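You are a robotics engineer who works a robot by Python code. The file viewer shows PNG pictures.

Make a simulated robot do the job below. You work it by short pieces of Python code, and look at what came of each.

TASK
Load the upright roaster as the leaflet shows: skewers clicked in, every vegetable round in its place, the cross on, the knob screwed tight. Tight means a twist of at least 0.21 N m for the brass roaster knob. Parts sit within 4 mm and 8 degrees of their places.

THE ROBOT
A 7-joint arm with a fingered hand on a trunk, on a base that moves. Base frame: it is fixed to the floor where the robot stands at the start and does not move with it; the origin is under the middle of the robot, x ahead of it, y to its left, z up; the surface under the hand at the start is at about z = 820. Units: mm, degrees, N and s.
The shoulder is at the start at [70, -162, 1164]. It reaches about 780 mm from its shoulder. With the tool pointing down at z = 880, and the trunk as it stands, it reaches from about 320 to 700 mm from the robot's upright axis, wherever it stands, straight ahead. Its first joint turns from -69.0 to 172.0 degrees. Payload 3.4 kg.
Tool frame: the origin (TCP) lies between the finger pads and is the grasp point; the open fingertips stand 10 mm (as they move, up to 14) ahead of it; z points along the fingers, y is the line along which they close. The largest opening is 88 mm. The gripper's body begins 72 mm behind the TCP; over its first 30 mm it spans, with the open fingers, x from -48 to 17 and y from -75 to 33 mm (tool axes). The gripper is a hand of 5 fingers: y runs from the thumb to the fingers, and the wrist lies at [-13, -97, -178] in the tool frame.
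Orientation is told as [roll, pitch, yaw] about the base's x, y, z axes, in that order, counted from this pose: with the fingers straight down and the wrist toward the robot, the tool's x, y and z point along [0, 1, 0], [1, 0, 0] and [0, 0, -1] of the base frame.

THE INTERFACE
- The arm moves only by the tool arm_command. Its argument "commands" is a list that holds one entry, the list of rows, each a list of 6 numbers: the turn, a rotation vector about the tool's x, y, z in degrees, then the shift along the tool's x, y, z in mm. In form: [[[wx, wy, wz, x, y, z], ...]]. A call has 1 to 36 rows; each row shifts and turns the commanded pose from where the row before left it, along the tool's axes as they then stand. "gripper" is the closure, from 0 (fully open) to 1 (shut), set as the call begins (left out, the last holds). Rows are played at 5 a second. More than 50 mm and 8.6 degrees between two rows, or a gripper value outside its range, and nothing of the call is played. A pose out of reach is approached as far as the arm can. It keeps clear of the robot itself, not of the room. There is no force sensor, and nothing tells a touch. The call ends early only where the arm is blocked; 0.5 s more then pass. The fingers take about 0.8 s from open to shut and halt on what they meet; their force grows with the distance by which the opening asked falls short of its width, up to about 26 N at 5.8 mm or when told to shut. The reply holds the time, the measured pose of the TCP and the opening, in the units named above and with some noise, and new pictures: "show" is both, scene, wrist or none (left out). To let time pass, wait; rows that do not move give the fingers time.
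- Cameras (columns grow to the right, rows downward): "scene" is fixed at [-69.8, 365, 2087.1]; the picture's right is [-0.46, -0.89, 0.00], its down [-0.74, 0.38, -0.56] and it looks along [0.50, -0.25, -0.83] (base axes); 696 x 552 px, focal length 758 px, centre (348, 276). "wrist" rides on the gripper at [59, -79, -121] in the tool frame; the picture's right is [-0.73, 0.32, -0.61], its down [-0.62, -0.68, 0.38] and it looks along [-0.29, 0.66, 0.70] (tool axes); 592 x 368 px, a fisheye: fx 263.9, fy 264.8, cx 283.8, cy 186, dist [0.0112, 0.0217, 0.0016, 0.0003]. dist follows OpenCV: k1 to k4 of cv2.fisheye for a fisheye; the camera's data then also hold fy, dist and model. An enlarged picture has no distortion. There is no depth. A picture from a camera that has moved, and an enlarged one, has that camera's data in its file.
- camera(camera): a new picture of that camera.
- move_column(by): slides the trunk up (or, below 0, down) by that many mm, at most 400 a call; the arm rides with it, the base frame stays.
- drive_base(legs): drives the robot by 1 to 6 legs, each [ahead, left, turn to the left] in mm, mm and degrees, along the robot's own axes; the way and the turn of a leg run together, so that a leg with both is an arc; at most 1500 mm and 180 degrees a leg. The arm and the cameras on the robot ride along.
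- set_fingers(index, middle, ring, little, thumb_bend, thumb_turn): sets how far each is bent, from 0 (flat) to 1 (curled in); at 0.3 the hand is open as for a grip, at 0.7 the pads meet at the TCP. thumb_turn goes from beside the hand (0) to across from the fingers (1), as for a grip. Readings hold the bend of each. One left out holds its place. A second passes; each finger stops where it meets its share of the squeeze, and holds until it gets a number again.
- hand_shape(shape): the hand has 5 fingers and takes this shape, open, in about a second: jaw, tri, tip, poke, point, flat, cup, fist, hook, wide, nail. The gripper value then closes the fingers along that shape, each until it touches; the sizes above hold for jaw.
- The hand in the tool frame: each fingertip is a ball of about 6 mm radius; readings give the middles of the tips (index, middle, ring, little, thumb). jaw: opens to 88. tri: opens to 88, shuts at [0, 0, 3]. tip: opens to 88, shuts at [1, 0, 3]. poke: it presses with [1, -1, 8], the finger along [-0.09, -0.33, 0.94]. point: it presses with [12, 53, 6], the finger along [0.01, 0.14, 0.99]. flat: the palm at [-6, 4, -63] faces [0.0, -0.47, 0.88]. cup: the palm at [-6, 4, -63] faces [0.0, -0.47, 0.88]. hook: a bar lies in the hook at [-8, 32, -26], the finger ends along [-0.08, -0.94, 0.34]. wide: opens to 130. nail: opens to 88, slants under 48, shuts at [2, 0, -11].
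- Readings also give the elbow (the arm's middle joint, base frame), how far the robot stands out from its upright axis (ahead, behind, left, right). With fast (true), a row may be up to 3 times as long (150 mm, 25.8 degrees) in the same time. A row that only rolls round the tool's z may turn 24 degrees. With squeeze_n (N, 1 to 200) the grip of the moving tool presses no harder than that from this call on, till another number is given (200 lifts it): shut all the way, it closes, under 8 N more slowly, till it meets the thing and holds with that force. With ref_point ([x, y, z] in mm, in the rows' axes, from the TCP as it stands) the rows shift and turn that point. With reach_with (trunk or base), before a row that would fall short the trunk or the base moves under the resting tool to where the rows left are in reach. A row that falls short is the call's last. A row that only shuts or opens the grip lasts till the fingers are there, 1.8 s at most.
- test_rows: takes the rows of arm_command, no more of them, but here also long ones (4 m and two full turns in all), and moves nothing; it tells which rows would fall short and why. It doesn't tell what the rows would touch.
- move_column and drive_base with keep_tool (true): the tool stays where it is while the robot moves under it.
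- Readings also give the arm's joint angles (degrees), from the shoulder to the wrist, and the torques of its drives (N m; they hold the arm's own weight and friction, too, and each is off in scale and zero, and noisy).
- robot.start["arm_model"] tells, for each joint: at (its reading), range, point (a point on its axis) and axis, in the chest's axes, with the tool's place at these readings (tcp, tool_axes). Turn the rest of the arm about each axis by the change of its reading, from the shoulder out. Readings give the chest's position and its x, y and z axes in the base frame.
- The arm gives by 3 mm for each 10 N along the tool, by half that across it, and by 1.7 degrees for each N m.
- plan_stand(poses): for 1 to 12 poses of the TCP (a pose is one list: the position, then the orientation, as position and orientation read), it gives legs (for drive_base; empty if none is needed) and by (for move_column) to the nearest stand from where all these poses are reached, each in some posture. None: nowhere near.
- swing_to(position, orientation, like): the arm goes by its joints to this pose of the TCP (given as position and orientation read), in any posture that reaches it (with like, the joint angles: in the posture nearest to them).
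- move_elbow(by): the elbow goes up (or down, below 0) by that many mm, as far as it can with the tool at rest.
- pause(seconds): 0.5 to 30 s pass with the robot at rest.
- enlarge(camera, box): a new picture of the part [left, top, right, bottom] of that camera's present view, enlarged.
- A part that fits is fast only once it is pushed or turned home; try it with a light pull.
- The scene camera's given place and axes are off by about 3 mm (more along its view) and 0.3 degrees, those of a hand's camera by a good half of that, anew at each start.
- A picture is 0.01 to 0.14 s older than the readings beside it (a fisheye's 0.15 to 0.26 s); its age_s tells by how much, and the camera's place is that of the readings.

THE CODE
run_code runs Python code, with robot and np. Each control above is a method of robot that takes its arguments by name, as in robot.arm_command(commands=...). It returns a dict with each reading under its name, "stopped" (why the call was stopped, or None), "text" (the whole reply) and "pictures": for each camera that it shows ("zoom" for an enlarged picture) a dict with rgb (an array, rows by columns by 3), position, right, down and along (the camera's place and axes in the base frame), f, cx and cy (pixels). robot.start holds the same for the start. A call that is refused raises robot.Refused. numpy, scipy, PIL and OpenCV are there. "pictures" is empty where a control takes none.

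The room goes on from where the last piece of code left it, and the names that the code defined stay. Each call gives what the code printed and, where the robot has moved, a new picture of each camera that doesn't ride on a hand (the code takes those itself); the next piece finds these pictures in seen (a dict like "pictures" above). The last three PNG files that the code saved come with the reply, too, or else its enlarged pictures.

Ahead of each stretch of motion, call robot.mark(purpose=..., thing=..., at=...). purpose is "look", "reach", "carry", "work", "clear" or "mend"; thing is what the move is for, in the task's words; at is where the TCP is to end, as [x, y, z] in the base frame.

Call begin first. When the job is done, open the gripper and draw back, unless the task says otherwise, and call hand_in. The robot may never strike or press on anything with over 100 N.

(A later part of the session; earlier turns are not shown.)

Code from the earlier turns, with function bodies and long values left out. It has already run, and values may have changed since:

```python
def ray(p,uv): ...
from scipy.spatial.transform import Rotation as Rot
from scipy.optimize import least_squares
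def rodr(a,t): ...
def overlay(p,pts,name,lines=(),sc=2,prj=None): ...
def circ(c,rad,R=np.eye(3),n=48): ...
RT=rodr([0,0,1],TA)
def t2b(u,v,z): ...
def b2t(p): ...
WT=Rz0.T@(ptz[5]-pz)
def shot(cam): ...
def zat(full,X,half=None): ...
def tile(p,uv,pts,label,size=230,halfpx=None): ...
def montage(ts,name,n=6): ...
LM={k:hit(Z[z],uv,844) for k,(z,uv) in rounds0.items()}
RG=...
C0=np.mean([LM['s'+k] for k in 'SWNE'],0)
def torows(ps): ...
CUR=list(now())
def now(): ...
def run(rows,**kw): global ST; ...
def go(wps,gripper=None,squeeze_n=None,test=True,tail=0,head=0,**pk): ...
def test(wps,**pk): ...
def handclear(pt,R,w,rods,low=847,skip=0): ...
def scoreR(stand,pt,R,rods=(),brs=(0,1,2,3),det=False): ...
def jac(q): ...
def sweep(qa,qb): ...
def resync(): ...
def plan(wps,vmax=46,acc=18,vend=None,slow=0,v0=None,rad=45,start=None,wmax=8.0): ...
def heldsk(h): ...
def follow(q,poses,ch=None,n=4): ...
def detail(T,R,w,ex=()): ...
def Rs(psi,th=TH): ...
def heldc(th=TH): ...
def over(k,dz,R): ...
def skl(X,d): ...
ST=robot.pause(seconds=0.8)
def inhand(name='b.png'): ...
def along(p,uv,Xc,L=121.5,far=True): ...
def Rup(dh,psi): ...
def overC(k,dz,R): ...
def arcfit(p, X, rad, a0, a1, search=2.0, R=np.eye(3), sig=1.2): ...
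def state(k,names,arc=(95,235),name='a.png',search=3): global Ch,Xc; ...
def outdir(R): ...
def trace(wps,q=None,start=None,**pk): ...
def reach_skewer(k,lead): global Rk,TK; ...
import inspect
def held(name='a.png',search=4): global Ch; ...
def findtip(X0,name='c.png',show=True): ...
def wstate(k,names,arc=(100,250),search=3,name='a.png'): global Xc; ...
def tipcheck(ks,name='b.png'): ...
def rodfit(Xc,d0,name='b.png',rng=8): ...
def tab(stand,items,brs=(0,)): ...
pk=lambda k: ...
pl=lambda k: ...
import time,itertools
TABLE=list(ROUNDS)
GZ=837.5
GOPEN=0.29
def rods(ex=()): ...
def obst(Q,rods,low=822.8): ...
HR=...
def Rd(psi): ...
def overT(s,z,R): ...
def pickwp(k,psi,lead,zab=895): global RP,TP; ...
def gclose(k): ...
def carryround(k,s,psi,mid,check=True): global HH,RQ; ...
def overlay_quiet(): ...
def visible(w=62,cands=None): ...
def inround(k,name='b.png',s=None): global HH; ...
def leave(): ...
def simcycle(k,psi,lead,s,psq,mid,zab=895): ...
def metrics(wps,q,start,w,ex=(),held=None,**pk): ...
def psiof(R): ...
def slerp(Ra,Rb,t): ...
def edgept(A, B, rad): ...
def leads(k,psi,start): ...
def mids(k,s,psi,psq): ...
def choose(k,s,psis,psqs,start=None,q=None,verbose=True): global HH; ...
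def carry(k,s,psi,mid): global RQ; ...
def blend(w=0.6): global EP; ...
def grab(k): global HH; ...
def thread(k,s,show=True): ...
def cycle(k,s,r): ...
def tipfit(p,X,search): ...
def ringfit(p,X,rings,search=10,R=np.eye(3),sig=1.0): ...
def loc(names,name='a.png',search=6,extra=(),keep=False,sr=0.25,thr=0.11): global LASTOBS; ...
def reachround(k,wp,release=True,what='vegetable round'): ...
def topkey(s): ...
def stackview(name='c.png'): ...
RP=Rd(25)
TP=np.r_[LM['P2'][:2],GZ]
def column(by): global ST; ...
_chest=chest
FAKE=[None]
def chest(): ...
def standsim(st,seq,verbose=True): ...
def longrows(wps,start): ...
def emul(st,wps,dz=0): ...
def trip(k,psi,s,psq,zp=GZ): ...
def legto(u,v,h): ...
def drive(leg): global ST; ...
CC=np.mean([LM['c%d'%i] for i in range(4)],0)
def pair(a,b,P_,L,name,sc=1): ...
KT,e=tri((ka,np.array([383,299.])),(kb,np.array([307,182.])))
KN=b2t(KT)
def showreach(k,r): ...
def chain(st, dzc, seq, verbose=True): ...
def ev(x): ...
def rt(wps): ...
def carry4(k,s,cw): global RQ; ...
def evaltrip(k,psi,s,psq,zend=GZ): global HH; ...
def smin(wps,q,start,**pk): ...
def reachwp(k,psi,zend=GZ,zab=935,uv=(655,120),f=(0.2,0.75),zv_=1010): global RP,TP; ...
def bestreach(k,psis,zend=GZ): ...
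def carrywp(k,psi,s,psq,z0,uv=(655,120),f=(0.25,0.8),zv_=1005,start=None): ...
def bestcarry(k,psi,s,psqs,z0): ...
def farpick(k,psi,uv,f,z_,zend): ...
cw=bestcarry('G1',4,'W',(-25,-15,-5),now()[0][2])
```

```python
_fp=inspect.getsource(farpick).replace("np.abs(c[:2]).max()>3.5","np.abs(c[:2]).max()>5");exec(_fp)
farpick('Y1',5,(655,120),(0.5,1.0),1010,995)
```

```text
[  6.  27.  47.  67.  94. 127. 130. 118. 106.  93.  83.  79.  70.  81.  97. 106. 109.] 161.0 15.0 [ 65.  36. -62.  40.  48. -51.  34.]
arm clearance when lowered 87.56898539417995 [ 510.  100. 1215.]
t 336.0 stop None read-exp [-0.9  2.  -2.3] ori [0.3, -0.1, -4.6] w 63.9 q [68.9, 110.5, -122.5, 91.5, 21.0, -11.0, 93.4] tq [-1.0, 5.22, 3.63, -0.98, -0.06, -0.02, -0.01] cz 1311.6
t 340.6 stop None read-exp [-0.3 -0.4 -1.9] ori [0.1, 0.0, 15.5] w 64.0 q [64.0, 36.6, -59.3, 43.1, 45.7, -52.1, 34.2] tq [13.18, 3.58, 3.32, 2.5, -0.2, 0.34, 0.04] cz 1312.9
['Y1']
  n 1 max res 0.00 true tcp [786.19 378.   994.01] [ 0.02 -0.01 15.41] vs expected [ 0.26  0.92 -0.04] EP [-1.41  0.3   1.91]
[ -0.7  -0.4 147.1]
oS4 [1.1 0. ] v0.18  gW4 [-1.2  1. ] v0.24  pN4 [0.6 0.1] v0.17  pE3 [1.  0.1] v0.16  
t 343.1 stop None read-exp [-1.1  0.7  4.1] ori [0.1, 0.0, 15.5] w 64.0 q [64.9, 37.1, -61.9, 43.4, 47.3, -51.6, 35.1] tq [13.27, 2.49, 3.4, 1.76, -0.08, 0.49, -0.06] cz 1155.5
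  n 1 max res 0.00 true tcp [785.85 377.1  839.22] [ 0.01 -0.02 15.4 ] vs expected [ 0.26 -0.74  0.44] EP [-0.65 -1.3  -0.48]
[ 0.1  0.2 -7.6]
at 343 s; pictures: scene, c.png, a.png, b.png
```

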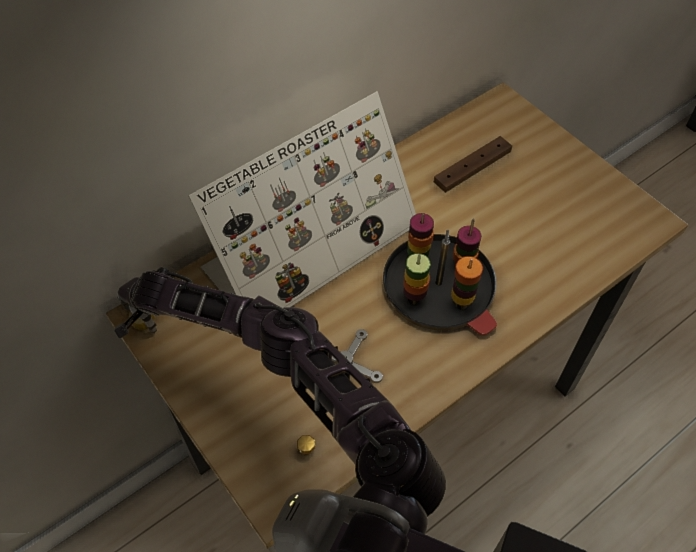

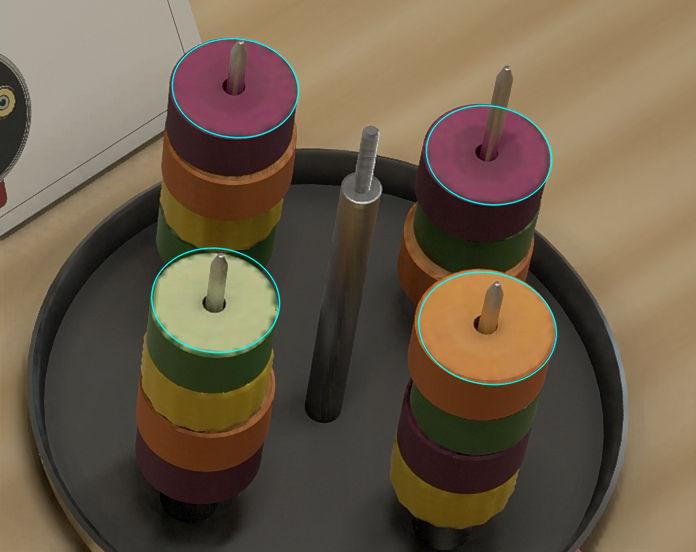

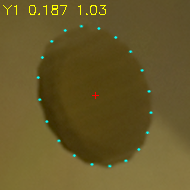

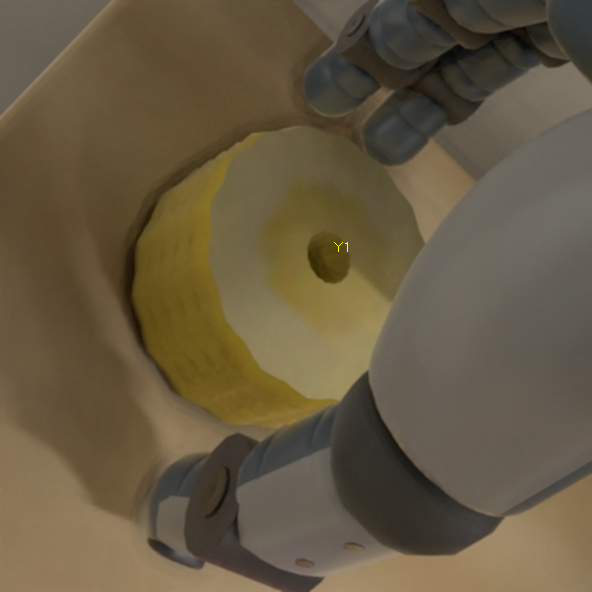

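```python
PS3=list(range(-90,181,10));R3={ps:RT.T@Rd(ps) for ps in PS3};res=[];t0=time.time()
for u_,v_,h_,zc in itertools.product((0,40,80,120),(-160,-110,-60,-10,40),(-20,-10,0,10,20,30),(1310,1350,1390)):
    st=(u_,v_,h_,zc)
    kn=max((scoreR(st,(KN[0],KN[1],843),R3[ps],(),(0,)),ps) for ps in range(20,121,20))
    if kn[0]<14: continue
    cr=max((scoreR(st,(519.4,-23.1,838),R3[ps],(),(0,)),ps) for ps in range(20,101,20))
    if cr[0]<14: continue
    ok=[scoreR(st,(554.3,-281.3,1005),R3[ps],(),(0,))>=12 for ps in PS3];best=(0,0,0);i=0
    for j in range(len(ok)):
        if not ok[j]: i=j+1
        elif j-i>best[0]: best=(j-i,PS3[i],PS3[j])
    res.append((best[0]*10,st,best[1:],(int(kn[0]),kn[1]),(int(cr[0]),cr[1])))
print(time.time()-t0)
for r in sorted(res,key=lambda r:-r[0]-r[3][0]/10)[:14]: print(r)
```

```text
10.753456354141235
(170, (80, -110, 30, 1390), (-20, 150), (43, 80), (62, 80))
(170, (80, -160, 30, 1390), (-10, 160), (34, 80), (58, 80))
(160, (80, -60, 30, 1390), (-30, 130), (52, 80), (65, 80))
(160, (80, -10, 20, 1390), (-40, 120), (50, 80), (62, 60))
(160, (120, -10, 20, 1390), (-30, 130), (50, 80), (60, 80))
(160, (120, -110, 30, 1390), (-10, 150), (43, 80), (59, 80))
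(160, (80, -60, 20, 1390), (-30, 130), (42, 80), (61, 60))
(160, (120, -10, 10, 1390), (-30, 130), (42, 80), (59, 80))
(160, (120, -160, 30, 1390), (0, 160), (34, 80), (57, 80))
(160, (120, -110, 20, 1390), (-10, 150), (33, 80), (56, 80))
(160, (120, -60, 10, 1390), (-20, 140), (33, 80), (54, 60))
(160, (40, -160, 30, 1390), (-20, 140), (32, 60), (53, 60))
(160, (80, -110, 20, 1390), (-20, 140), (32, 80), (55, 60))
(160, (80, -60, 10, 1390), (-30, 130), (31, 60), (51, 60))
at 343 s; pictures: none, as the robot has not moved
```

```python
def preview(st,zc,psE):
    c,Rc=_chest();q=np.array(ST['joint angles'],float);tp,tR=now();up_=zc-c[2];cu=b2t(c)
    c1=c+[0,0,up_];c2=t2b(st[0],st[1],zc);T=Rc@rodr([0,0,1],np.radians(st[2]+10.4)).T
    tgt=np.r_[LM['sE'][:2],1050];pre=(c1+T@(tgt-c2),T@Rd(psE))
    try:
        FAKE[0]=(cu[0],cu[1],psiof(Rc@np.array([[0,1,0],[1,0,0],[0,0,-1.]])),zc)
        w=[(t2b(690,165,1065),slerp(tR,pre[1],0.5),70),pre];m=metrics(w,q,(tp+[0,0,up_],tR),38,['Y1'],HR);print(st,'pre',b2t(pre[0]).round(),round(psiof(pre[1])),'mar %.0f dq %.0f hc %.0f'%(m['mar'],m['dq'],m['hc'].min()),m['q'].round())
        FAKE[0]=(*st,zc);q=m['q'];s=(tgt,Rd(psE));Cx=CC[:2];Pp=C0[:2]
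        for nm,w in (('E',[(np.r_[LM['sE'][:2],947],Rd(psE))]),('cross',[(np.r_[LM['sE'][:2],1025],Rd(psE),20),(np.r_[Cx,1000],Rd(69),60),(np.r_[Cx,838],Rd(69))]),('on',[(np.r_[Cx,1020],Rd(69),60),(np.r_[Pp,1030],Rd(45),20),(np.r_[Pp,982],Rd(45))]),('knob',[(np.r_[Pp,1030],Rd(45),20),(np.r_[KT[:2],1000],Rd(100),60),(np.r_[KT[:2],843],Rd(100))]),('kon',[(np.r_[KT[:2],1030],Rd(100),60),(np.r_[Pp,1040],Rd(120),20),(np.r_[Pp,1015],Rd(120))]),('turn',[(np.r_[Pp,1010],Rd(50),0),(np.r_[Pp,1010],Rd(-20))]),('back',[(np.r_[Pp,1010],Rd(50),0),(np.r_[Pp,1010],Rd(120))]),('turn',[(np.r_[Pp,1010],Rd(50),0),(np.r_[Pp,1010],Rd(-20))])):
            m=metrics(w,q,s,40,['E']);q=m['q'];s=m['pose'];print('   %-6s mar %.0f dq %.0f err %.0f arm %.0f'%(nm,m['mar'],m['dq'],m['err'],m['ac']),q.round())
    finally: FAKE[0]=None
    return pre
for st in ((80,-60,20),(80,-110,25),(100,-60,12)): preview(st,1390,40)
```

```text
(80, -60, 20) pre [ 594.   19. 1049.] 49 mar 28 dq 27 hc 100 [ 37.  97. -79. 102. 124. -14. -47.]
   E      mar 0 dq 20 err 0 arm 190 [ 22.  83. -75.  86. 164.  -9. -92.]
   cross  mar 0 dq 28 err 0 arm 66 [ 36.  39. -84.  75.  58. -17.  -8.]
   on     mar 29 dq 13 err 0 arm 73 [ 32.  84. -77. 100.  87. -10. -16.]
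   knob   mar 25 dq 11 err 0 arm 158 [ 40.  17. -87.  68.  72. -30. -38.]
   kon    mar 7 dq 12 err 0 arm 158 [  47.   71.  -73.   74.  122.  -74. -112.]
   turn   mar 7 dq 37 err 0 arm 191 [ 35.  81. -76. 120.  18. -65. 107.]
   back   mar 8 dq 37 err 0 arm 186 [  48.   71.  -76.   73.  123.  -73. -113.]
   turn   mar 8 dq 37 err 0 arm 187 [ 37.  81. -79. 120.  18. -64. 107.]
(80, -110, 25) pre [ 570.   25. 1049.] 44 mar 27 dq 16 hc 100 [ 18. 101. -67. 110.  88.  -4.  -5.]
   E      mar 34 dq 47 err 0 arm 195 [  1.  84. -55.  94.  30.   0.  45.]
   cross  mar 0 dq 344 err 829 arm 91 [-66.  67. -38.  27. 164. -81. 172.]
   on     mar 0 dq 328 err 5 arm 103 [ 170.   98.  147.  102. -102.   14.  172.]
   knob   mar 0 dq 328 err 199 arm 148 [ 170.  147.  140.  107.  164.   37. -172.]
   kon    mar 0 dq 327 err 48 arm 146 [170.  89. 147. 100. -43.  41.  59.]
   turn   mar 0 dq 185 err 23 arm 187 [170. 105. 136. 125. 164.  72. -58.]
   back   mar 0 dq 64 err 49 arm 189 [ 170.   90.  147.  100.  136.  -41. -120.]
   turn   mar 0 dq 36 err 15 arm 191 [170. 102. 147. 126.   9. -69. 109.]
(100, -60, 12) pre [ 598.   87. 1049.] 57 mar 28 dq 17 hc 101 [ 35.  90. -70. 105.  99. -21. -26.]
   E      mar 39 dq 6 err 0 arm 189 [ 27.  77. -72.  89. 112. -13. -46.]
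   cross  mar 30 dq 15 err 0 arm 64 [ 37.  32. -84.  74.  56. -21. -11.]
   on     mar 28 dq 10 err 0 arm 72 [ 35.  77. -75. 102.  74. -18.  -8.]
   knob   mar 25 dq 10 err 0 arm 152 [ 39.   9. -89.  65.  70. -32. -40.]
   kon    mar 5 dq 11 err 0 arm 153 [  51.   64.  -74.   77.  116.  -75. -108.]
   turn   mar 6 dq 26 err 0 arm 188 [ 30.  71. -67. 121.  17. -71.  97.]
   back   mar 7 dq 26 err 0 arm 185 [  54.   64.  -78.   76.  118.  -74. -109.]
   turn   mar 7 dq 27 err 0 arm 186 [ 34.  72. -71. 121.  17. -70.  99.]
at 343 s; pictures: none, as the robot has not moved
```

```python
def preview(st,zc,psE,hi,lo,verbose=True):
    c,Rc=_chest();q=np.array(ST['joint angles'],float);tp,tR=now();up_=zc-c[2];cu=b2t(c);out=[]
    c1=c+[0,0,up_];c2=t2b(st[0],st[1],zc);T=Rc@rodr([0,0,1],np.radians(st[2]+10.4)).T
    tgt=np.r_[LM['sE'][:2],1035];pre=(c1+T@(tgt-c2),T@Rd(psE));mi=(hi+lo)/2
    try:
        FAKE[0]=(cu[0],cu[1],psiof(Rc@np.array([[0,1,0],[1,0,0],[0,0,-1.]])),zc)
        m=metrics([pre],q,(tp+[0,0,up_],tR),38,['Y1'],HR);out.append((m['mar'],m['dq'],m['err']))
        if verbose: print(st,zc,'pre',b2t(pre[0]).round(),round(psiof(pre[1])),'mar %.0f dq %.0f hc %.0f'%(m['mar'],m['dq'],m['hc'].min()),m['q'].round())
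        FAKE[0]=(*st,zc);q=m['q'];s=(tgt,Rd(psE));Cx=CC[:2];Pp=C0[:2];A=np.r_[Pp,1008]
        for nm,w in (('E',[(np.r_[LM['sE'][:2],947],Rd(psE))]),('cross',[(np.r_[LM['sE'][:2],1025],Rd(psE),20),(np.r_[Cx,1000],Rd(60),60),(np.r_[Cx,838],Rd(60))]),('on',[(np.r_[Cx,1020],Rd(60),60),(np.r_[Pp,1030],Rd(36),20),(np.r_[Pp,982],Rd(36))]),('knob',[(np.r_[Pp,1030],Rd(36),20),(np.r_[KT[:2],1000],Rd(85),60),(np.r_[KT[:2],843],Rd(85))]),('kon',[(np.r_[KT[:2],1030],Rd(85),60),(np.r_[Pp,1035],Rd(hi),20),(np.r_[Pp,1015],Rd(hi))]),('turn',[(A,Rd(mi),0),(A,Rd(lo))]),('back',[(A,Rd(mi),0),(A,Rd(hi))])):
            m=metrics(w,q,s,40,['E']);q=m['q'];s=m['pose'];out.append((m['mar'],m['dq'],m['err']))
            if verbose: print('   %-6s mar %.0f dq %.0f err %.0f arm %.0f'%(nm,m['mar'],m['dq'],m['err'],m['ac']),q.round())
    finally: FAKE[0]=None
    return pre,np.array(out)
res=[];t0=time.time()
for st,zc,(hi,lo) in itertools.product(((60,0,5),(80,-40,5),(100,-40,0),(50,-50,10),(100,0,5),(70,-80,10)),(1320,1355),((100,-20),(110,-10))):
    o=preview(st,zc,35,hi,lo,False)[1];res.append((o[:,0].min()-o[:,1].max()*0.6-o[:,2].max(),st,zc,hi,o[:,0].round().tolist(),o[:,1].round().tolist()))
for r in sorted(res,key=lambda r:-r[0])[:7]: print(r[1:])
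```

```text
((80, -40, 5), 1355, 100, [29.0, 44.0, 29.0, 26.0, 21.0, 6.0, 6.0, 8.0], [11.0, 4.0, 9.0, 9.0, 8.0, 11.0, 19.0, 19.0])
((100, -40, 0), 1355, 100, [29.0, 42.0, 27.0, 24.0, 19.0, 6.0, 4.0, 4.0], [10.0, 4.0, 8.0, 9.0, 8.0, 11.0, 17.0, 17.0])
((50, -50, 10), 1355, 100, [29.0, 48.0, 31.0, 29.0, 24.0, 5.0, 5.0, 7.0], [12.0, 4.0, 9.0, 9.0, 8.0, 11.0, 19.0, 19.0])
((70, -80, 10), 1355, 110, [29.0, 39.0, 28.0, 25.0, 21.0, 3.0, 4.0, 6.0], [12.0, 4.0, 9.0, 9.0, 8.0, 12.0, 19.0, 19.0])
((80, -40, 5), 1320, 100, [28.0, 41.0, 25.0, 22.0, 17.0, 2.0, 3.0, 4.0], [11.0, 4.0, 8.0, 7.0, 7.0, 11.0, 17.0, 17.0])
((100, 0, 5), 1355, 100, [29.0, 47.0, 28.0, 26.0, 20.0, 5.0, 5.0, 7.0], [15.0, 5.0, 11.0, 9.0, 8.0, 12.0, 21.0, 21.0])
((70, -80, 10), 1355, 100, [29.0, 39.0, 28.0, 25.0, 21.0, 11.0, 3.0, 3.0], [12.0, 4.0, 9.0, 9.0, 8.0, 11.0, 19.0, 19.0])
at 343 s; pictures: none, as the robot has not moved
```

```python
FS=(80,-45,6.5)
pre,_=preview(FS,1355,35,98,-18)
grab('Y1');TABLE.remove('Y1');RQ=Rd(35)
robot.mark(purpose='carry',thing='vegetable round',at=overT('E',948,RQ).round().tolist())
column(float(1355-ST['chest position'][2]));blend(0.5)
tp,tR=now();w=[(t2b(680,175,1036),slerp(tR,pre[1],0.6),70),pre];m=metrics(w,np.array(ST['joint angles']),now(),38,[],HR,acc=15);print(m['hc'].round(),m['dq']);assert m['hc'].min()>25
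go(w,acc=15);blend(0.5)
leg=legto(*FS);print(leg)
```

```text
(80, -45, 6.5) 1355 pre [ 633.  131. 1034.] 58 mar 29 dq 11 hc 93 [ 40.  83. -64. 101.  90. -32. -17.]
   E      mar 43 dq 4 err 0 arm 182 [ 34.  74. -67.  89.  93. -23. -26.]
   cross  mar 29 dq 9 err 0 arm 74 [ 37.  30. -77.  79.  48. -30.  -1.]
   on     mar 26 dq 9 err 0 arm 82 [ 37.  73. -66. 103.  67. -30.   3.]
   knob   mar 21 dq 8 err 0 arm 135 [ 39.  10. -86.  75.  50. -37. -13.]
   kon    mar 9 dq 11 err 0 arm 134 [ 51.  62. -65.  78. 113. -72. -88.]
   turn   mar 9 dq 19 err 0 arm 180 [ 35.  67. -61. 118.  25. -72.  83.]
   back   mar 9 dq 19 err 0 arm 181 [ 52.  62. -68.  77. 114. -70. -89.]
t 344.4 stop None read-exp [ 0.2  0.4 -1.9] ori [0.1, 0.1, 15.5] w 35.1 q [64.8, 37.1, -61.9, 43.3, 47.3, -51.5, 35.1] tq [13.67, 3.1, 3.46, 2.09, -0.17, 0.43, 0.01] cz 1155.5
[[7.8, 22.7, 3.3], [-7.4, 23.5, 2.8], [-21.8, -6.0, -50.1], [-29.2, -7.4, -55.1], [0.5, -26.3, 3.2]]
t 347.4 stop None read-exp [ 1.6 -0.1 -3.3] ori [0.2, 0.1, 15.5] w 35.1 q [64.5, 36.7, -61.3, 42.6, 47.0, -51.2, 34.7] tq [14.28, 3.1, 3.51, 2.32, -0.17, 0.34, 0.0] cz 1355.6
[111. 106. 101. 103. 111. 119. 128. 135. 139. 141.] 12.664905758164643
t 350.8 stop None read-exp [-1.8  0.8 -0.8] ori [0.5, 0.0, 68.2] w 34.5 q [38.2, 82.2, -62.0, 101.1, 89.7, -32.2, -16.2] tq [6.48, 8.31, 5.33, 1.19, 0.06, 0.47, 0.03] cz 1355.5
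[([79.0, 228.0], 142), ([85.0, 195.0], 128), ([90.0, 160.0], 127), ([93.0, 126.0], 130), ([93.0, 92.0], 88), ([93.0, 57.0], 49), ([90.0, 23.0], 32), ([86.0, -11.0], 39), ([80.0, -45.0], 49)]
[-84.665837345527, -261.9491792861766, -23.1]
at 351 s; pictures: scene
```

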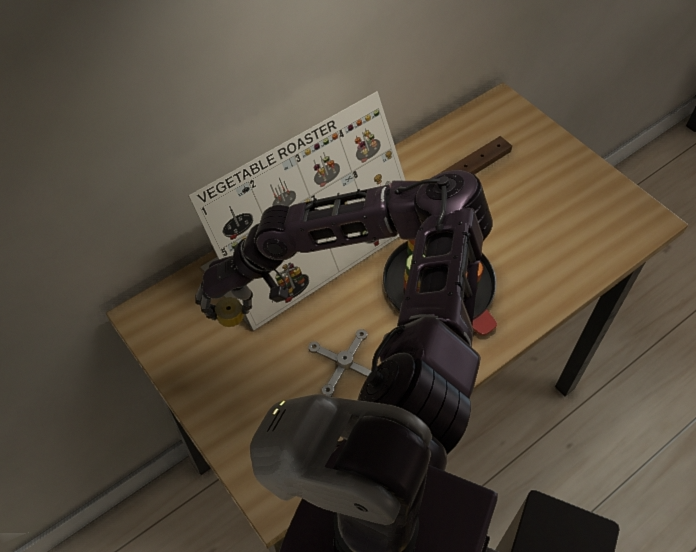

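```python
drive(leg)
go([(overT('E',1020,RQ),RQ,8),(overT('E',1004,RQ),RQ)],acc=12,tail=2,vend=8,slow=4);blend(0.5)
v=visible(44);print(v);loc(v,search=6);inround('Y1',s='E')
```

```text
t 353.1 stop None read-exp [0. 0. 0.] ori [0.5, -0.2, 45.1] w 34.5 q [38.3, 82.2, -62.0, 101.3, 89.4, -32.2, -16.0] tq [5.67, 8.88, 5.41, 0.74, 0.09, 0.54, 0.01] cz 1355.5
[82.2, -25.4, 16.8] [ 545.4 -341.9 1035.7] 34.60345679019824
t 354.1 stop None read-exp [ 1.  -0.8 -2.6] ori [0.0, 0.1, 45.7] w 34.5 q [36.7, 77.8, -62.6, 94.8, 91.0, -30.6, -21.6] tq [6.38, 8.49, 5.14, 0.87, 0.04, 0.53, 0.03] cz 1356.4
['TS', 'oS4', 'Q', 'TW', 'pE3', 'TN', 'gW4']
  n 7 max res 0.38 true tcp [ 608.44 -243.4  1002.86] [ 0.25  0.04 45.69] vs expected [-0.78 -2.08  0.16] EP [-3.06 -2.5   2.46]
wrist hole in tool [-0.  -0.8 -8.7] v 0.25 | scene v 0.29 s 1.02 tri [-0.8  0.3 -6.8] e 0.17 used
 hole - tip [ 1.2 -2.2  3.6]
at 354 s; pictures: scene, a.png, b.png
```

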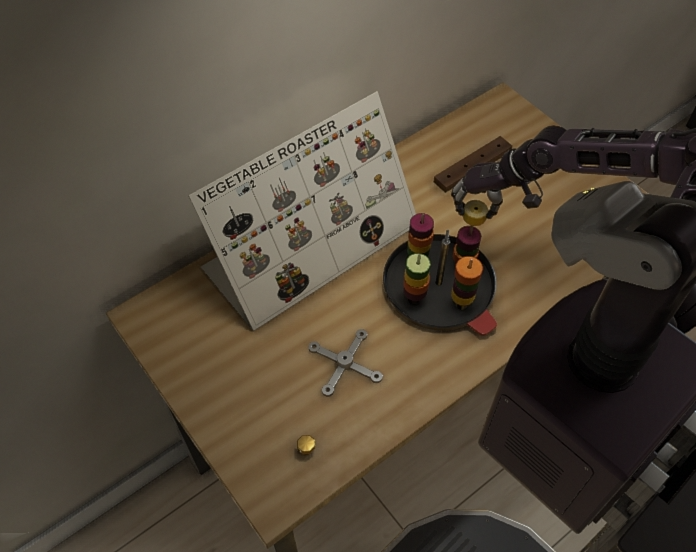

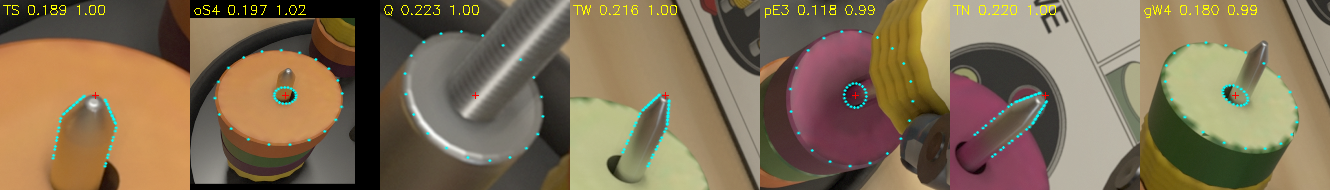

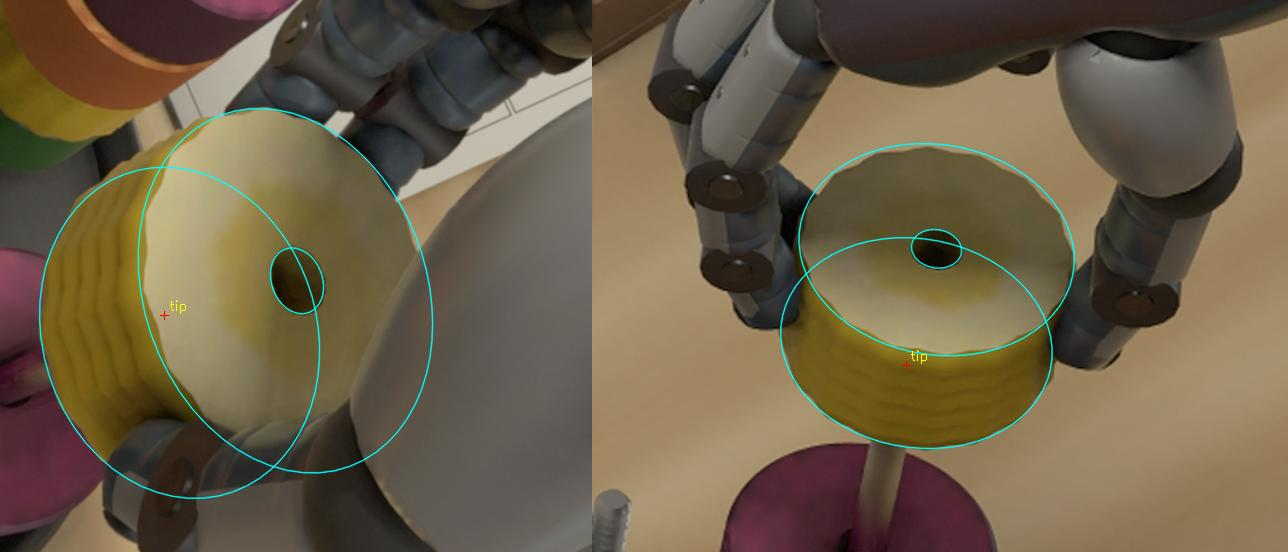

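```python
EP0=np.array([-2.4,-1.8,2.0])
thread('Y1','E')
LM['H']=np.r_[CC[:2],843.6];RG['H']=[(4.0,0,1),(14.6,0,0.7)]
ang=np.mean([(np.degrees(np.arctan2(*(LM['c%d'%i]-CC)[1::-1]))-10.4)%90 for i in range(4)]);angS=np.mean([(np.degrees(np.arctan2(*(LM['s'+s]-C0)[1::-1]))-10.4+45)%90-45 for s in 'SWNE']);print(ang,angS,[round(np.linalg.norm((LM['c%d'%i]-CC)[:2]),2) for i in range(4)])
tp,tR=now();RP=Rd(ang+45);TP=np.r_[CC[:2],839.5]
wp=[(np.r_[tp[:2],1024],tR,22),(t2b(530,-170,1024),Rd(55),55),(np.r_[CC[:2],915],RP,45),(TP,RP)]
m=metrics(wp,np.array(ST['joint angles']),now(),62,['cross'],vend=8,slow=5);print(m['hc'].round(),m['mar'],m['dq'],m['ac'],m['q'].round(),test(wp))
```

```text
t 355.5 stop None read-exp [-1.4 -0.8 -0.8] ori [-0.3, 0.0, 45.2] w 34.5 q [32.4, 72.3, -64.0, 88.4, 90.4, -24.8, -25.0] tq [6.51, 9.18, 4.68, 1.61, 0.07, 0.54, 0.03] cz 1356.4
24.233400790990068 0.09374257572523881 [np.float64(66.13), np.float64(66.14), np.float64(66.1), np.float64(66.12)]
[ 8. 30. 22. 34. 35. 46. 50. 63. 88. 90. 62. 39. 30.] 33.191621731396694 9.099045297015266 67.59326146872709 [ 38.  28. -75.  73.  67. -32. -28.] ok
at 356 s; pictures: scene, c.png
```

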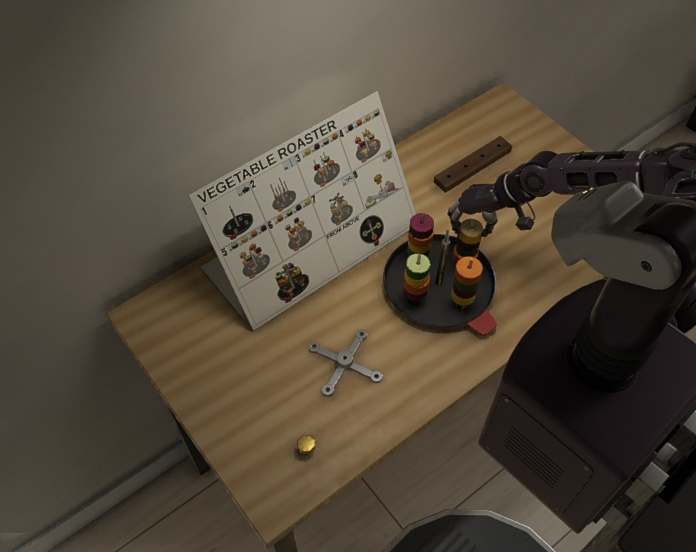

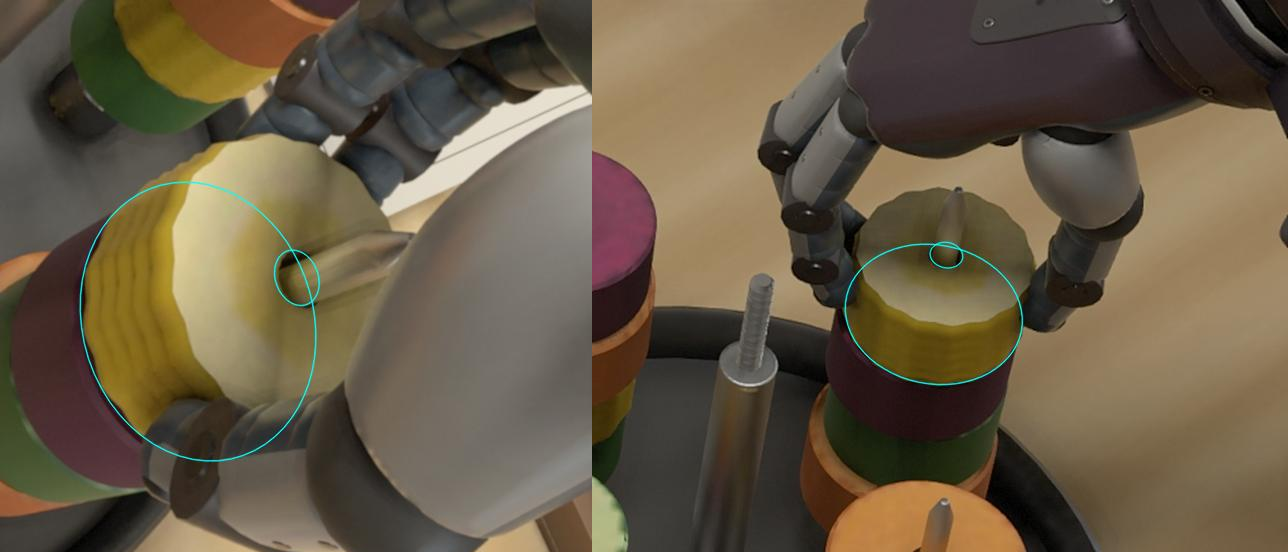

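```python
wp[-1]=(TP+[0,0,1],RP)
rows=torows(plan(wp,vend=7,slow=5))
robot.mark(purpose='clear',thing='vegetable round',at=np.round(wp[0][0]).tolist());run([[0]*6],gripper=GOPEN)
robot.mark(purpose='reach',thing='cross',at=TP.round().tolist());run(rows+[[0]*6]*2);blend(0.5)
v=visible(62,['H','c0','c1','c2','c3']);print(v);loc(v,search=5);tp,tR=now();print(tR.T@(LM['H']-tp));stackview()
p=zat(shot('wrist'),tp,110);q=zat(shot('scene'),tp,40);pair(p,q,{'H':LM['H']},[],'b.png')
```

```text
t 356.9 stop None read-exp [-0.6  0.  -0.5] ori [-0.3, 0.0, 45.2] w 60.2 q [32.4, 72.4, -64.0, 88.5, 90.3, -24.8, -24.9] tq [6.67, 9.08, 4.78, 1.13, 0.11, 0.42, -0.01] cz 1356.4
t 360.3 stop None read-exp [ 3.3  0.  -1.1] ori [-0.1, 0.3, 79.4] w 60.5 q [38.0, 28.1, -74.7, 73.0, 65.7, -32.4, -27.0] tq [9.81, 1.01, 3.78, 2.82, 0.22, 0.48, -0.04] cz 1355.0
['c3', 'H', 'c0', 'c2']
  n 4 max res 0.13 true tcp [527.39  71.7  838.85] [ 0.07 -0.08 79.49] vs expected [ 1.13  1.4  -1.1 ] EP [-2.91 -0.4   1.45]
[ 2.5 -1.9 -4.8]
oS4 [3.2 0.1] v0.04  gW4 [-0.9  0.8] v0.10  pN4 [0.6 0.1] v0.17  yE4 [-1.2 -0.3] v0.19
at 360 s; pictures: scene, a.png, c.png, b.png
```

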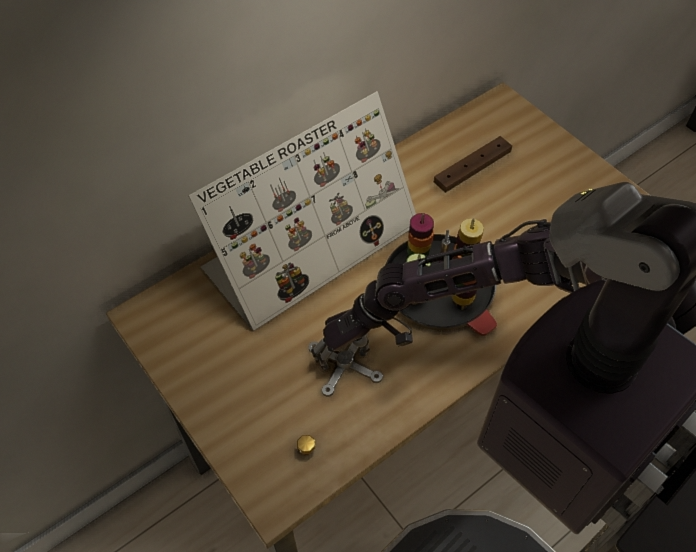

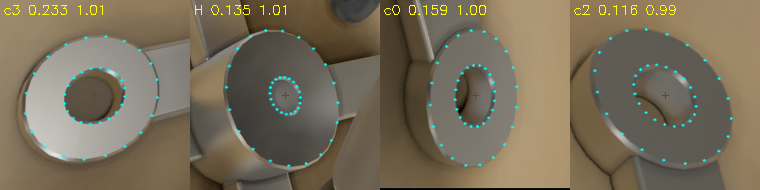

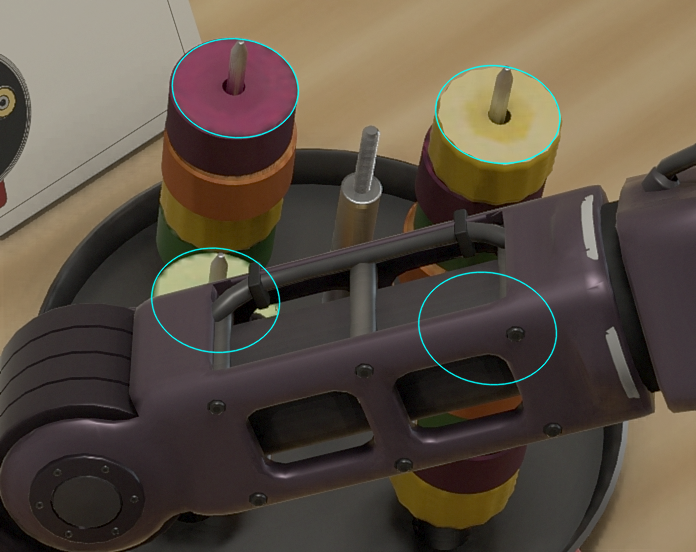

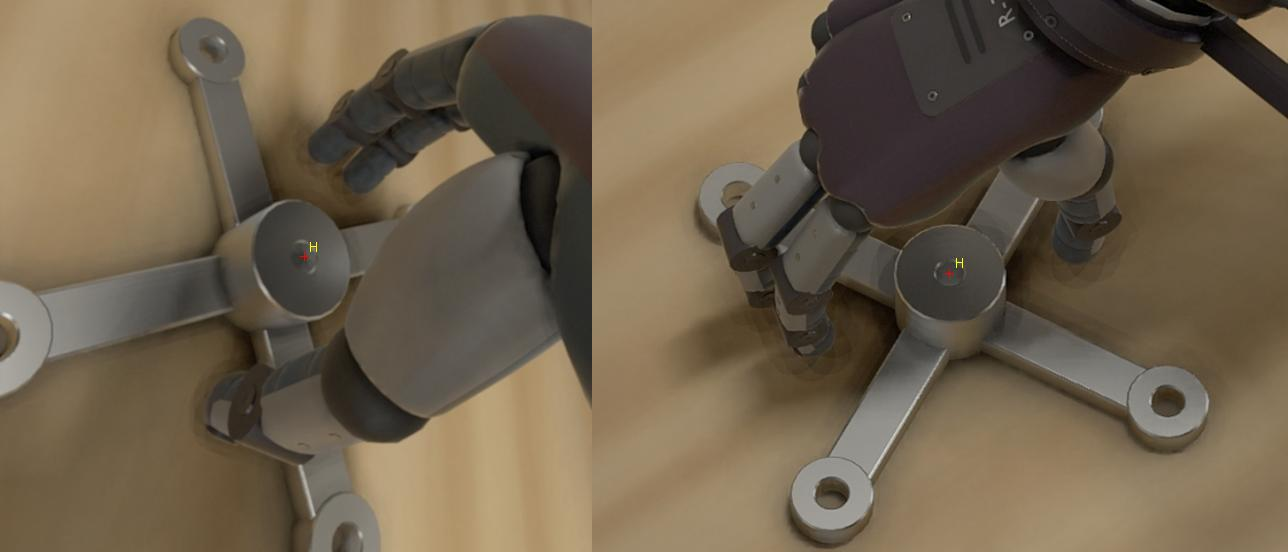

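```python
go([(np.r_[CC[:2],839.2],RP)],acc=8)
run([[0]*6]*2,gripper=0.85,squeeze_n=15);print(ST['fingertips'])
CX=np.array([LM[k] for k in ('H','c0','c1','c2','c3')])-LM['H'];CK=['H','c0','c1','c2','c3']
def crossfit(Hc,Rx,name='a.png',search=4,cams=('wrist','scene'),ks=None):
    # pose of the cross (hub top centre Hc, rotation Rx from its pose on the table) from its rings in both cameras
    obs=[];ts=[]
    for cam in cams:
        f=shot(cam)
        for k,x in zip(CK,CX):
            X=Hc+Rx@x
            if (ks and (cam[0]+k) not in ks): continue
            if cam=='wrist' and (X-f['position'])@f['along']<=0: continue
            p=zat(f,X,None if cam=='wrist' else 16)
            if p is None: continue
            uv,v,s_,pts=ringfit(p,X,RG[k[0]],search,Rx);ts.append(tile(p,uv,pts,'%s %s %.2f'%(cam[0],k,v),190))
            if v>0.11: obs.append((cam[0]+k,x,*ray(p,uv)))
    montage(ts,name,5)
    for it in range(5):
        def f(z):
            R=Rot.from_rotvec(np.radians(z[3:])).as_matrix()@Rx;return np.r_[np.concatenate([np.cross(Hc+z[:3]+R@x-o,d) for _,x,o,d in obs])/0.25,z[:3]/5,z[3:]/5]
        s=least_squares(f,np.zeros(6),loss='soft_l1',f_scale=2);e=np.linalg.norm(s.fun[:-6].reshape(-1,3),axis=1)*0.25;i=np.argmax(e)
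        if e[i]>0.7 and len(obs)>3: print('  drop',obs[i][0],e[i].round(2));obs.pop(i)
        else: break
    print('  used',[o[0] for o in obs],'res %.2f'%e.max());return Hc+s.x[:3],Rot.from_rotvec(np.radians(s.x[3:])).as_matrix()@Rx
Hc,Rx=crossfit(LM['H'],np.eye(3),cams=('scene',),ks=['sH','sc2','sc3','sc1','sc0']);print(Hc-LM['H'],np.degrees(Rot.from_matrix(Rx).as_rotvec()))
tp,tR=now();print(tR.T@(Hc-tp))
p=zat(shot('wrist'),tp,110);q=zat(shot('scene'),tp,40);pair(p,q,{'H':Hc},[],'b.png')
```

```text
t 360.9 stop None read-exp [-0.7 -0.5  0.1] ori [-0.1, 0.3, 79.4] w 60.5 q [37.5, 28.7, -74.6, 74.3, 64.5, -32.5, -25.9] tq [9.58, 1.75, 3.81, 3.32, 0.15, 0.47, 0.03] cz 1355.0
t 362.6 stop None read-exp [-2.   0.7  0.9] ori [-0.1, 0.3, 79.4] w 21.4 q [37.6, 28.6, -74.7, 74.2, 64.7, -32.5, -26.0] tq [9.69, 1.5, 3.57, 3.47, 0.23, 0.27, 0.04] cz 1355.0
[[7.3, 15.9, 2.7], [-7.0, 16.2, 3.4], [-20.7, -6.0, -51.5], [-30.8, -6.9, -57.0], [0.1, -18.5, 2.5]]
  used ['sH', 'sc1', 'sc2', 'sc3'] res 0.19
[ 0.2 -0.3 -1. ] [-0.4 -0.1 -0.3]
[-0.2 -0.3 -3.4]
at 363 s; pictures: scene, a.png, b.png
```

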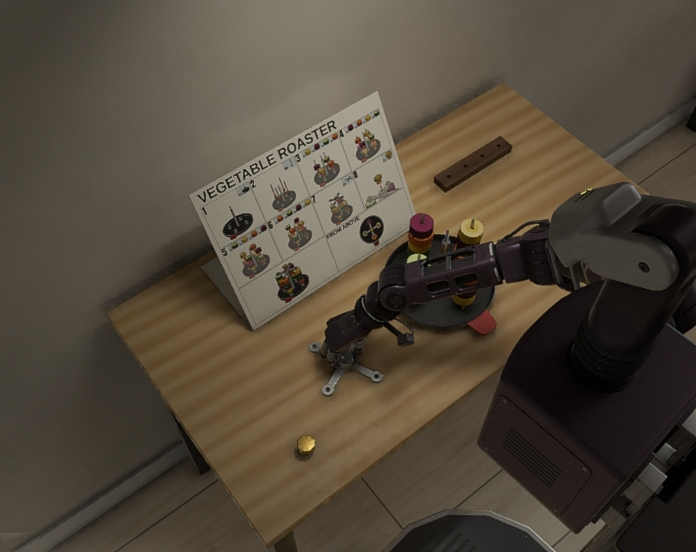

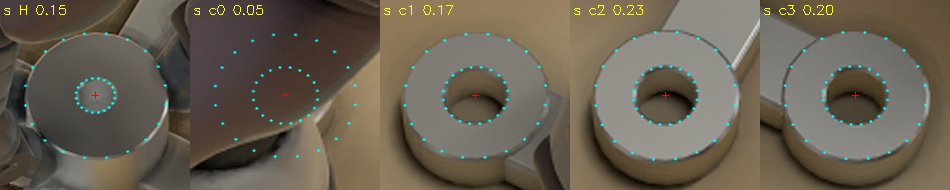

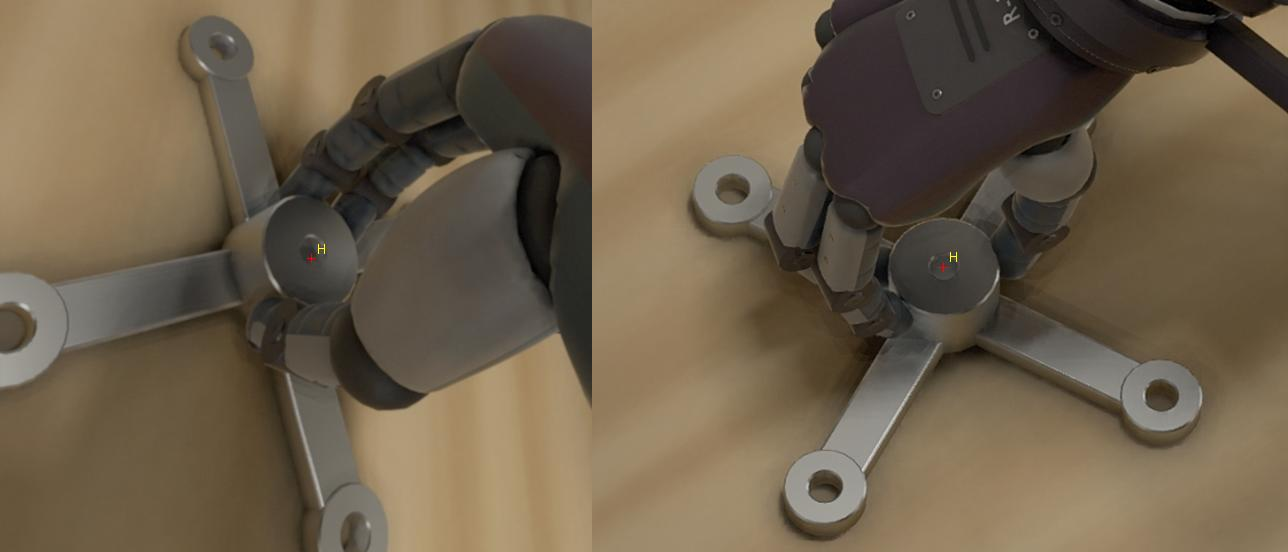

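```python
tp,tR=now();HC=np.array([-0.2,0.5,-4.6]);RXH=tR.T@np.eye(3)
RXT=rodr([0,0,1],np.radians(angS-ang));RQ=RXT@RXH.T
def overP(zb,R): return np.r_[C0[:2],zb+20.8]-R@HC
for k in ('c0','c1','c2','c3'): LM['old'+k]=LM.pop(k)
cw=[(np.r_[tp[:2],1034],tR,70),(overP(1017,RQ),RQ,14),(overP(1006,RQ),RQ)]
hx=np.array([(*(HC+RXH@(x-[0,0,3.5])),11 if i else 15) for i,x in enumerate(CX)]+[(*(HC+RXH@(x*0.55-[0,0,9])),8) for x in CX[1:]])
m=metrics(cw,np.array(ST['joint angles']),now(),24,['cross'],hx,acc=14,vend=7,slow=4);print(m['hc'].round(),m['sc'].round(),m['dq'],psiof(RQ));assert m['sc'][:-2].min()>8
robot.mark(purpose='carry',thing='cross',at=overP(966.7,RQ).round().tolist())
go(cw,acc=14,vend=7,slow=4,tail=2,v0=(12,10));blend(0.5)
v=visible(24,['TS','TW','TN','TE','Q','oS4','gW4','pN4','yE4']);print(v);loc(v,search=5,name='c.png')
tp,tR=now();Hc,Rx=crossfit(tp+tR@HC,tR@RXH,search=5)
def crossrep():
    B=Hc+Rx@[0,0,-20.8];print('hub bottom - post',(B-np.r_[C0[:2],0]).round(2),'turn/tilt from target',np.degrees(Rot.from_matrix(Rx@RXT.T).as_rotvec()).round(2),'in hand',(tR.T@(Hc-tp)).round(2))
    p=zat(shot('wrist'),tp,130);q=zat(shot('scene'),tp-[0,0,20],45);L=[circ(Hc+Rx@x,10.7 if i else 14.6,Rx,41) for i,x in enumerate(CX)]
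    pair(p,q,{'':np.r_[C0[:2],1000]},L,'b.png')
crossrep()
```

```text
[ 42.  66.  97. 124. 141. 130. 101.  72.  51.  42.  35.  25.  19.] [99. 65. 95. 93. 79. 48. 27. 19. 15. 19. 16.  9.] 7.672700557096462 45.09407621277325
t 365.8 stop None read-exp [-4.3  0.7  1.1] ori [-0.1, 0.1, 55.5] w 19.6 q [38.8, 74.0, -59.8, 103.1, 83.0, -38.3, -17.0] tq [8.69, 7.5, 6.34, 2.18, 0.15, 0.68, 0.06] cz 1356.7
['TS', 'oS4', 'TE', 'TW', 'yE4', 'gW4']
  drop TS 0.63
  n 4 max res 0.11 true tcp [ 592.92 -178.01 1023.42] [ 0.05  0.08 55.47] vs expected [-0.69 -0.76  0.37] EP [-1.18 -2.21  1.52]
  used ['wH', 'wc0', 'wc2', 'wc3', 'sH', 'sc0', 'sc2', 'sc3'] res 0.41
hub bottom - post [  -3.9   -0.5 1006. ] turn/tilt from target [-0.5  0.2 -2.9] in hand [ 1.3  0.4 -3.3]
at 366 s; pictures: scene, c.png, a.png, b.png
```

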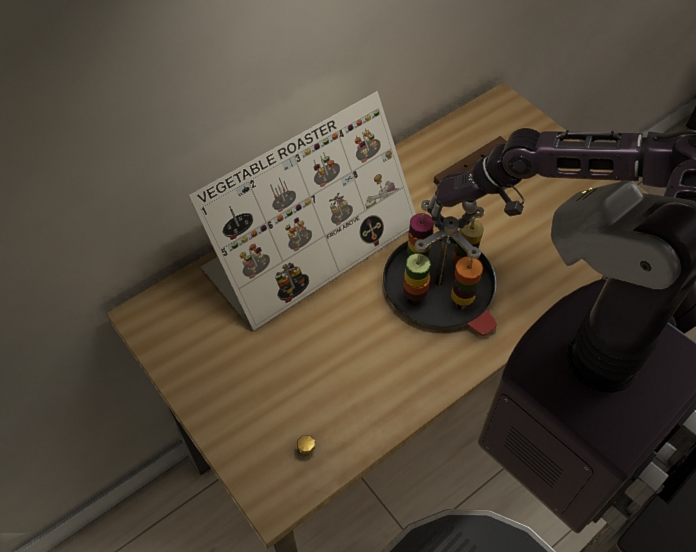

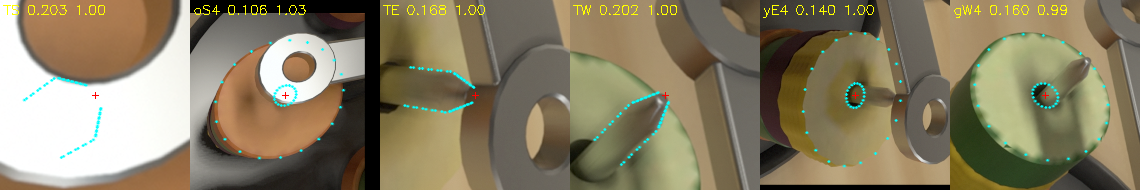

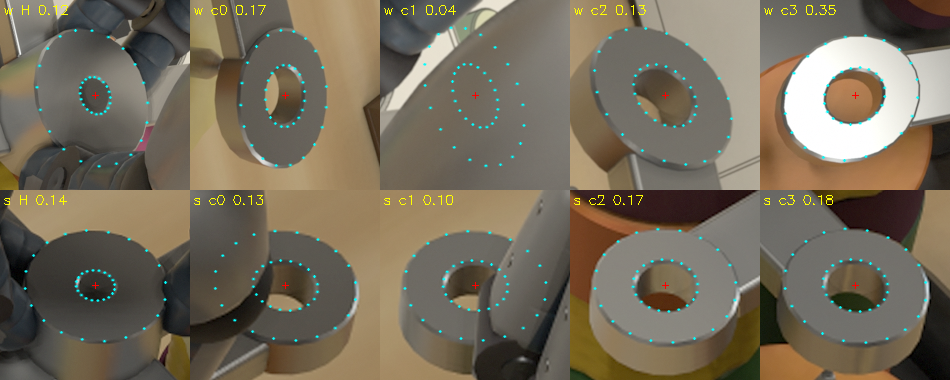

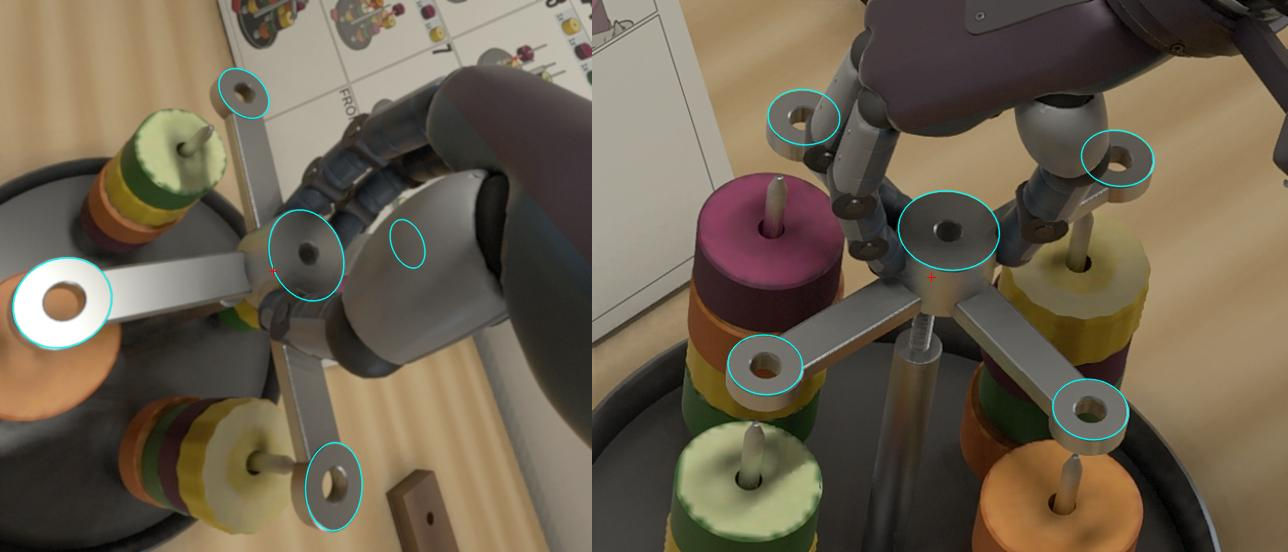

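```python
HC=tR.T@(Hc-tp);RXH=tR.T@Rx;RQ=RXT@RXH.T
go([(overP(1002.5,RQ),RQ)],acc=5,tail=2)
v=['TW','TE','gW4','yE4','oS4'];loc(v,search=3,name='c.png')
tp,tR=now();Hc,Rx=crossfit(tp+tR@HC,tR@RXH,search=3);crossrep()
```

```text
t 367.1 stop None read-exp [2.9 0.9 0.8] ori [0.0, -0.5, 58.2] w 19.6 q [41.8, 73.3, -62.9, 100.3, 88.6, -37.9, -24.3] tq [8.01, 7.77, 6.39, 1.82, 0.21, 0.74, 0.07] cz 1356.9
  n 5 max res 0.19 true tcp [ 597.78 -176.86 1021.36] [ 0.25 -0.41 58.2 ] vs expected [0.97 0.76 1.4 ] EP [-3.12 -2.36  2.16]
  used ['wH', 'wc0', 'wc2', 'wc3', 'sH', 'sc0', 'sc2', 'sc3'] res 0.40
hub bottom - post [   0.5    0.8 1004.2] turn/tilt from target [ 0.3 -0.1 -1.5] in hand [ 1.7  0.2 -3.6]
at 367 s; pictures: scene, c.png, a.png, b.png
```

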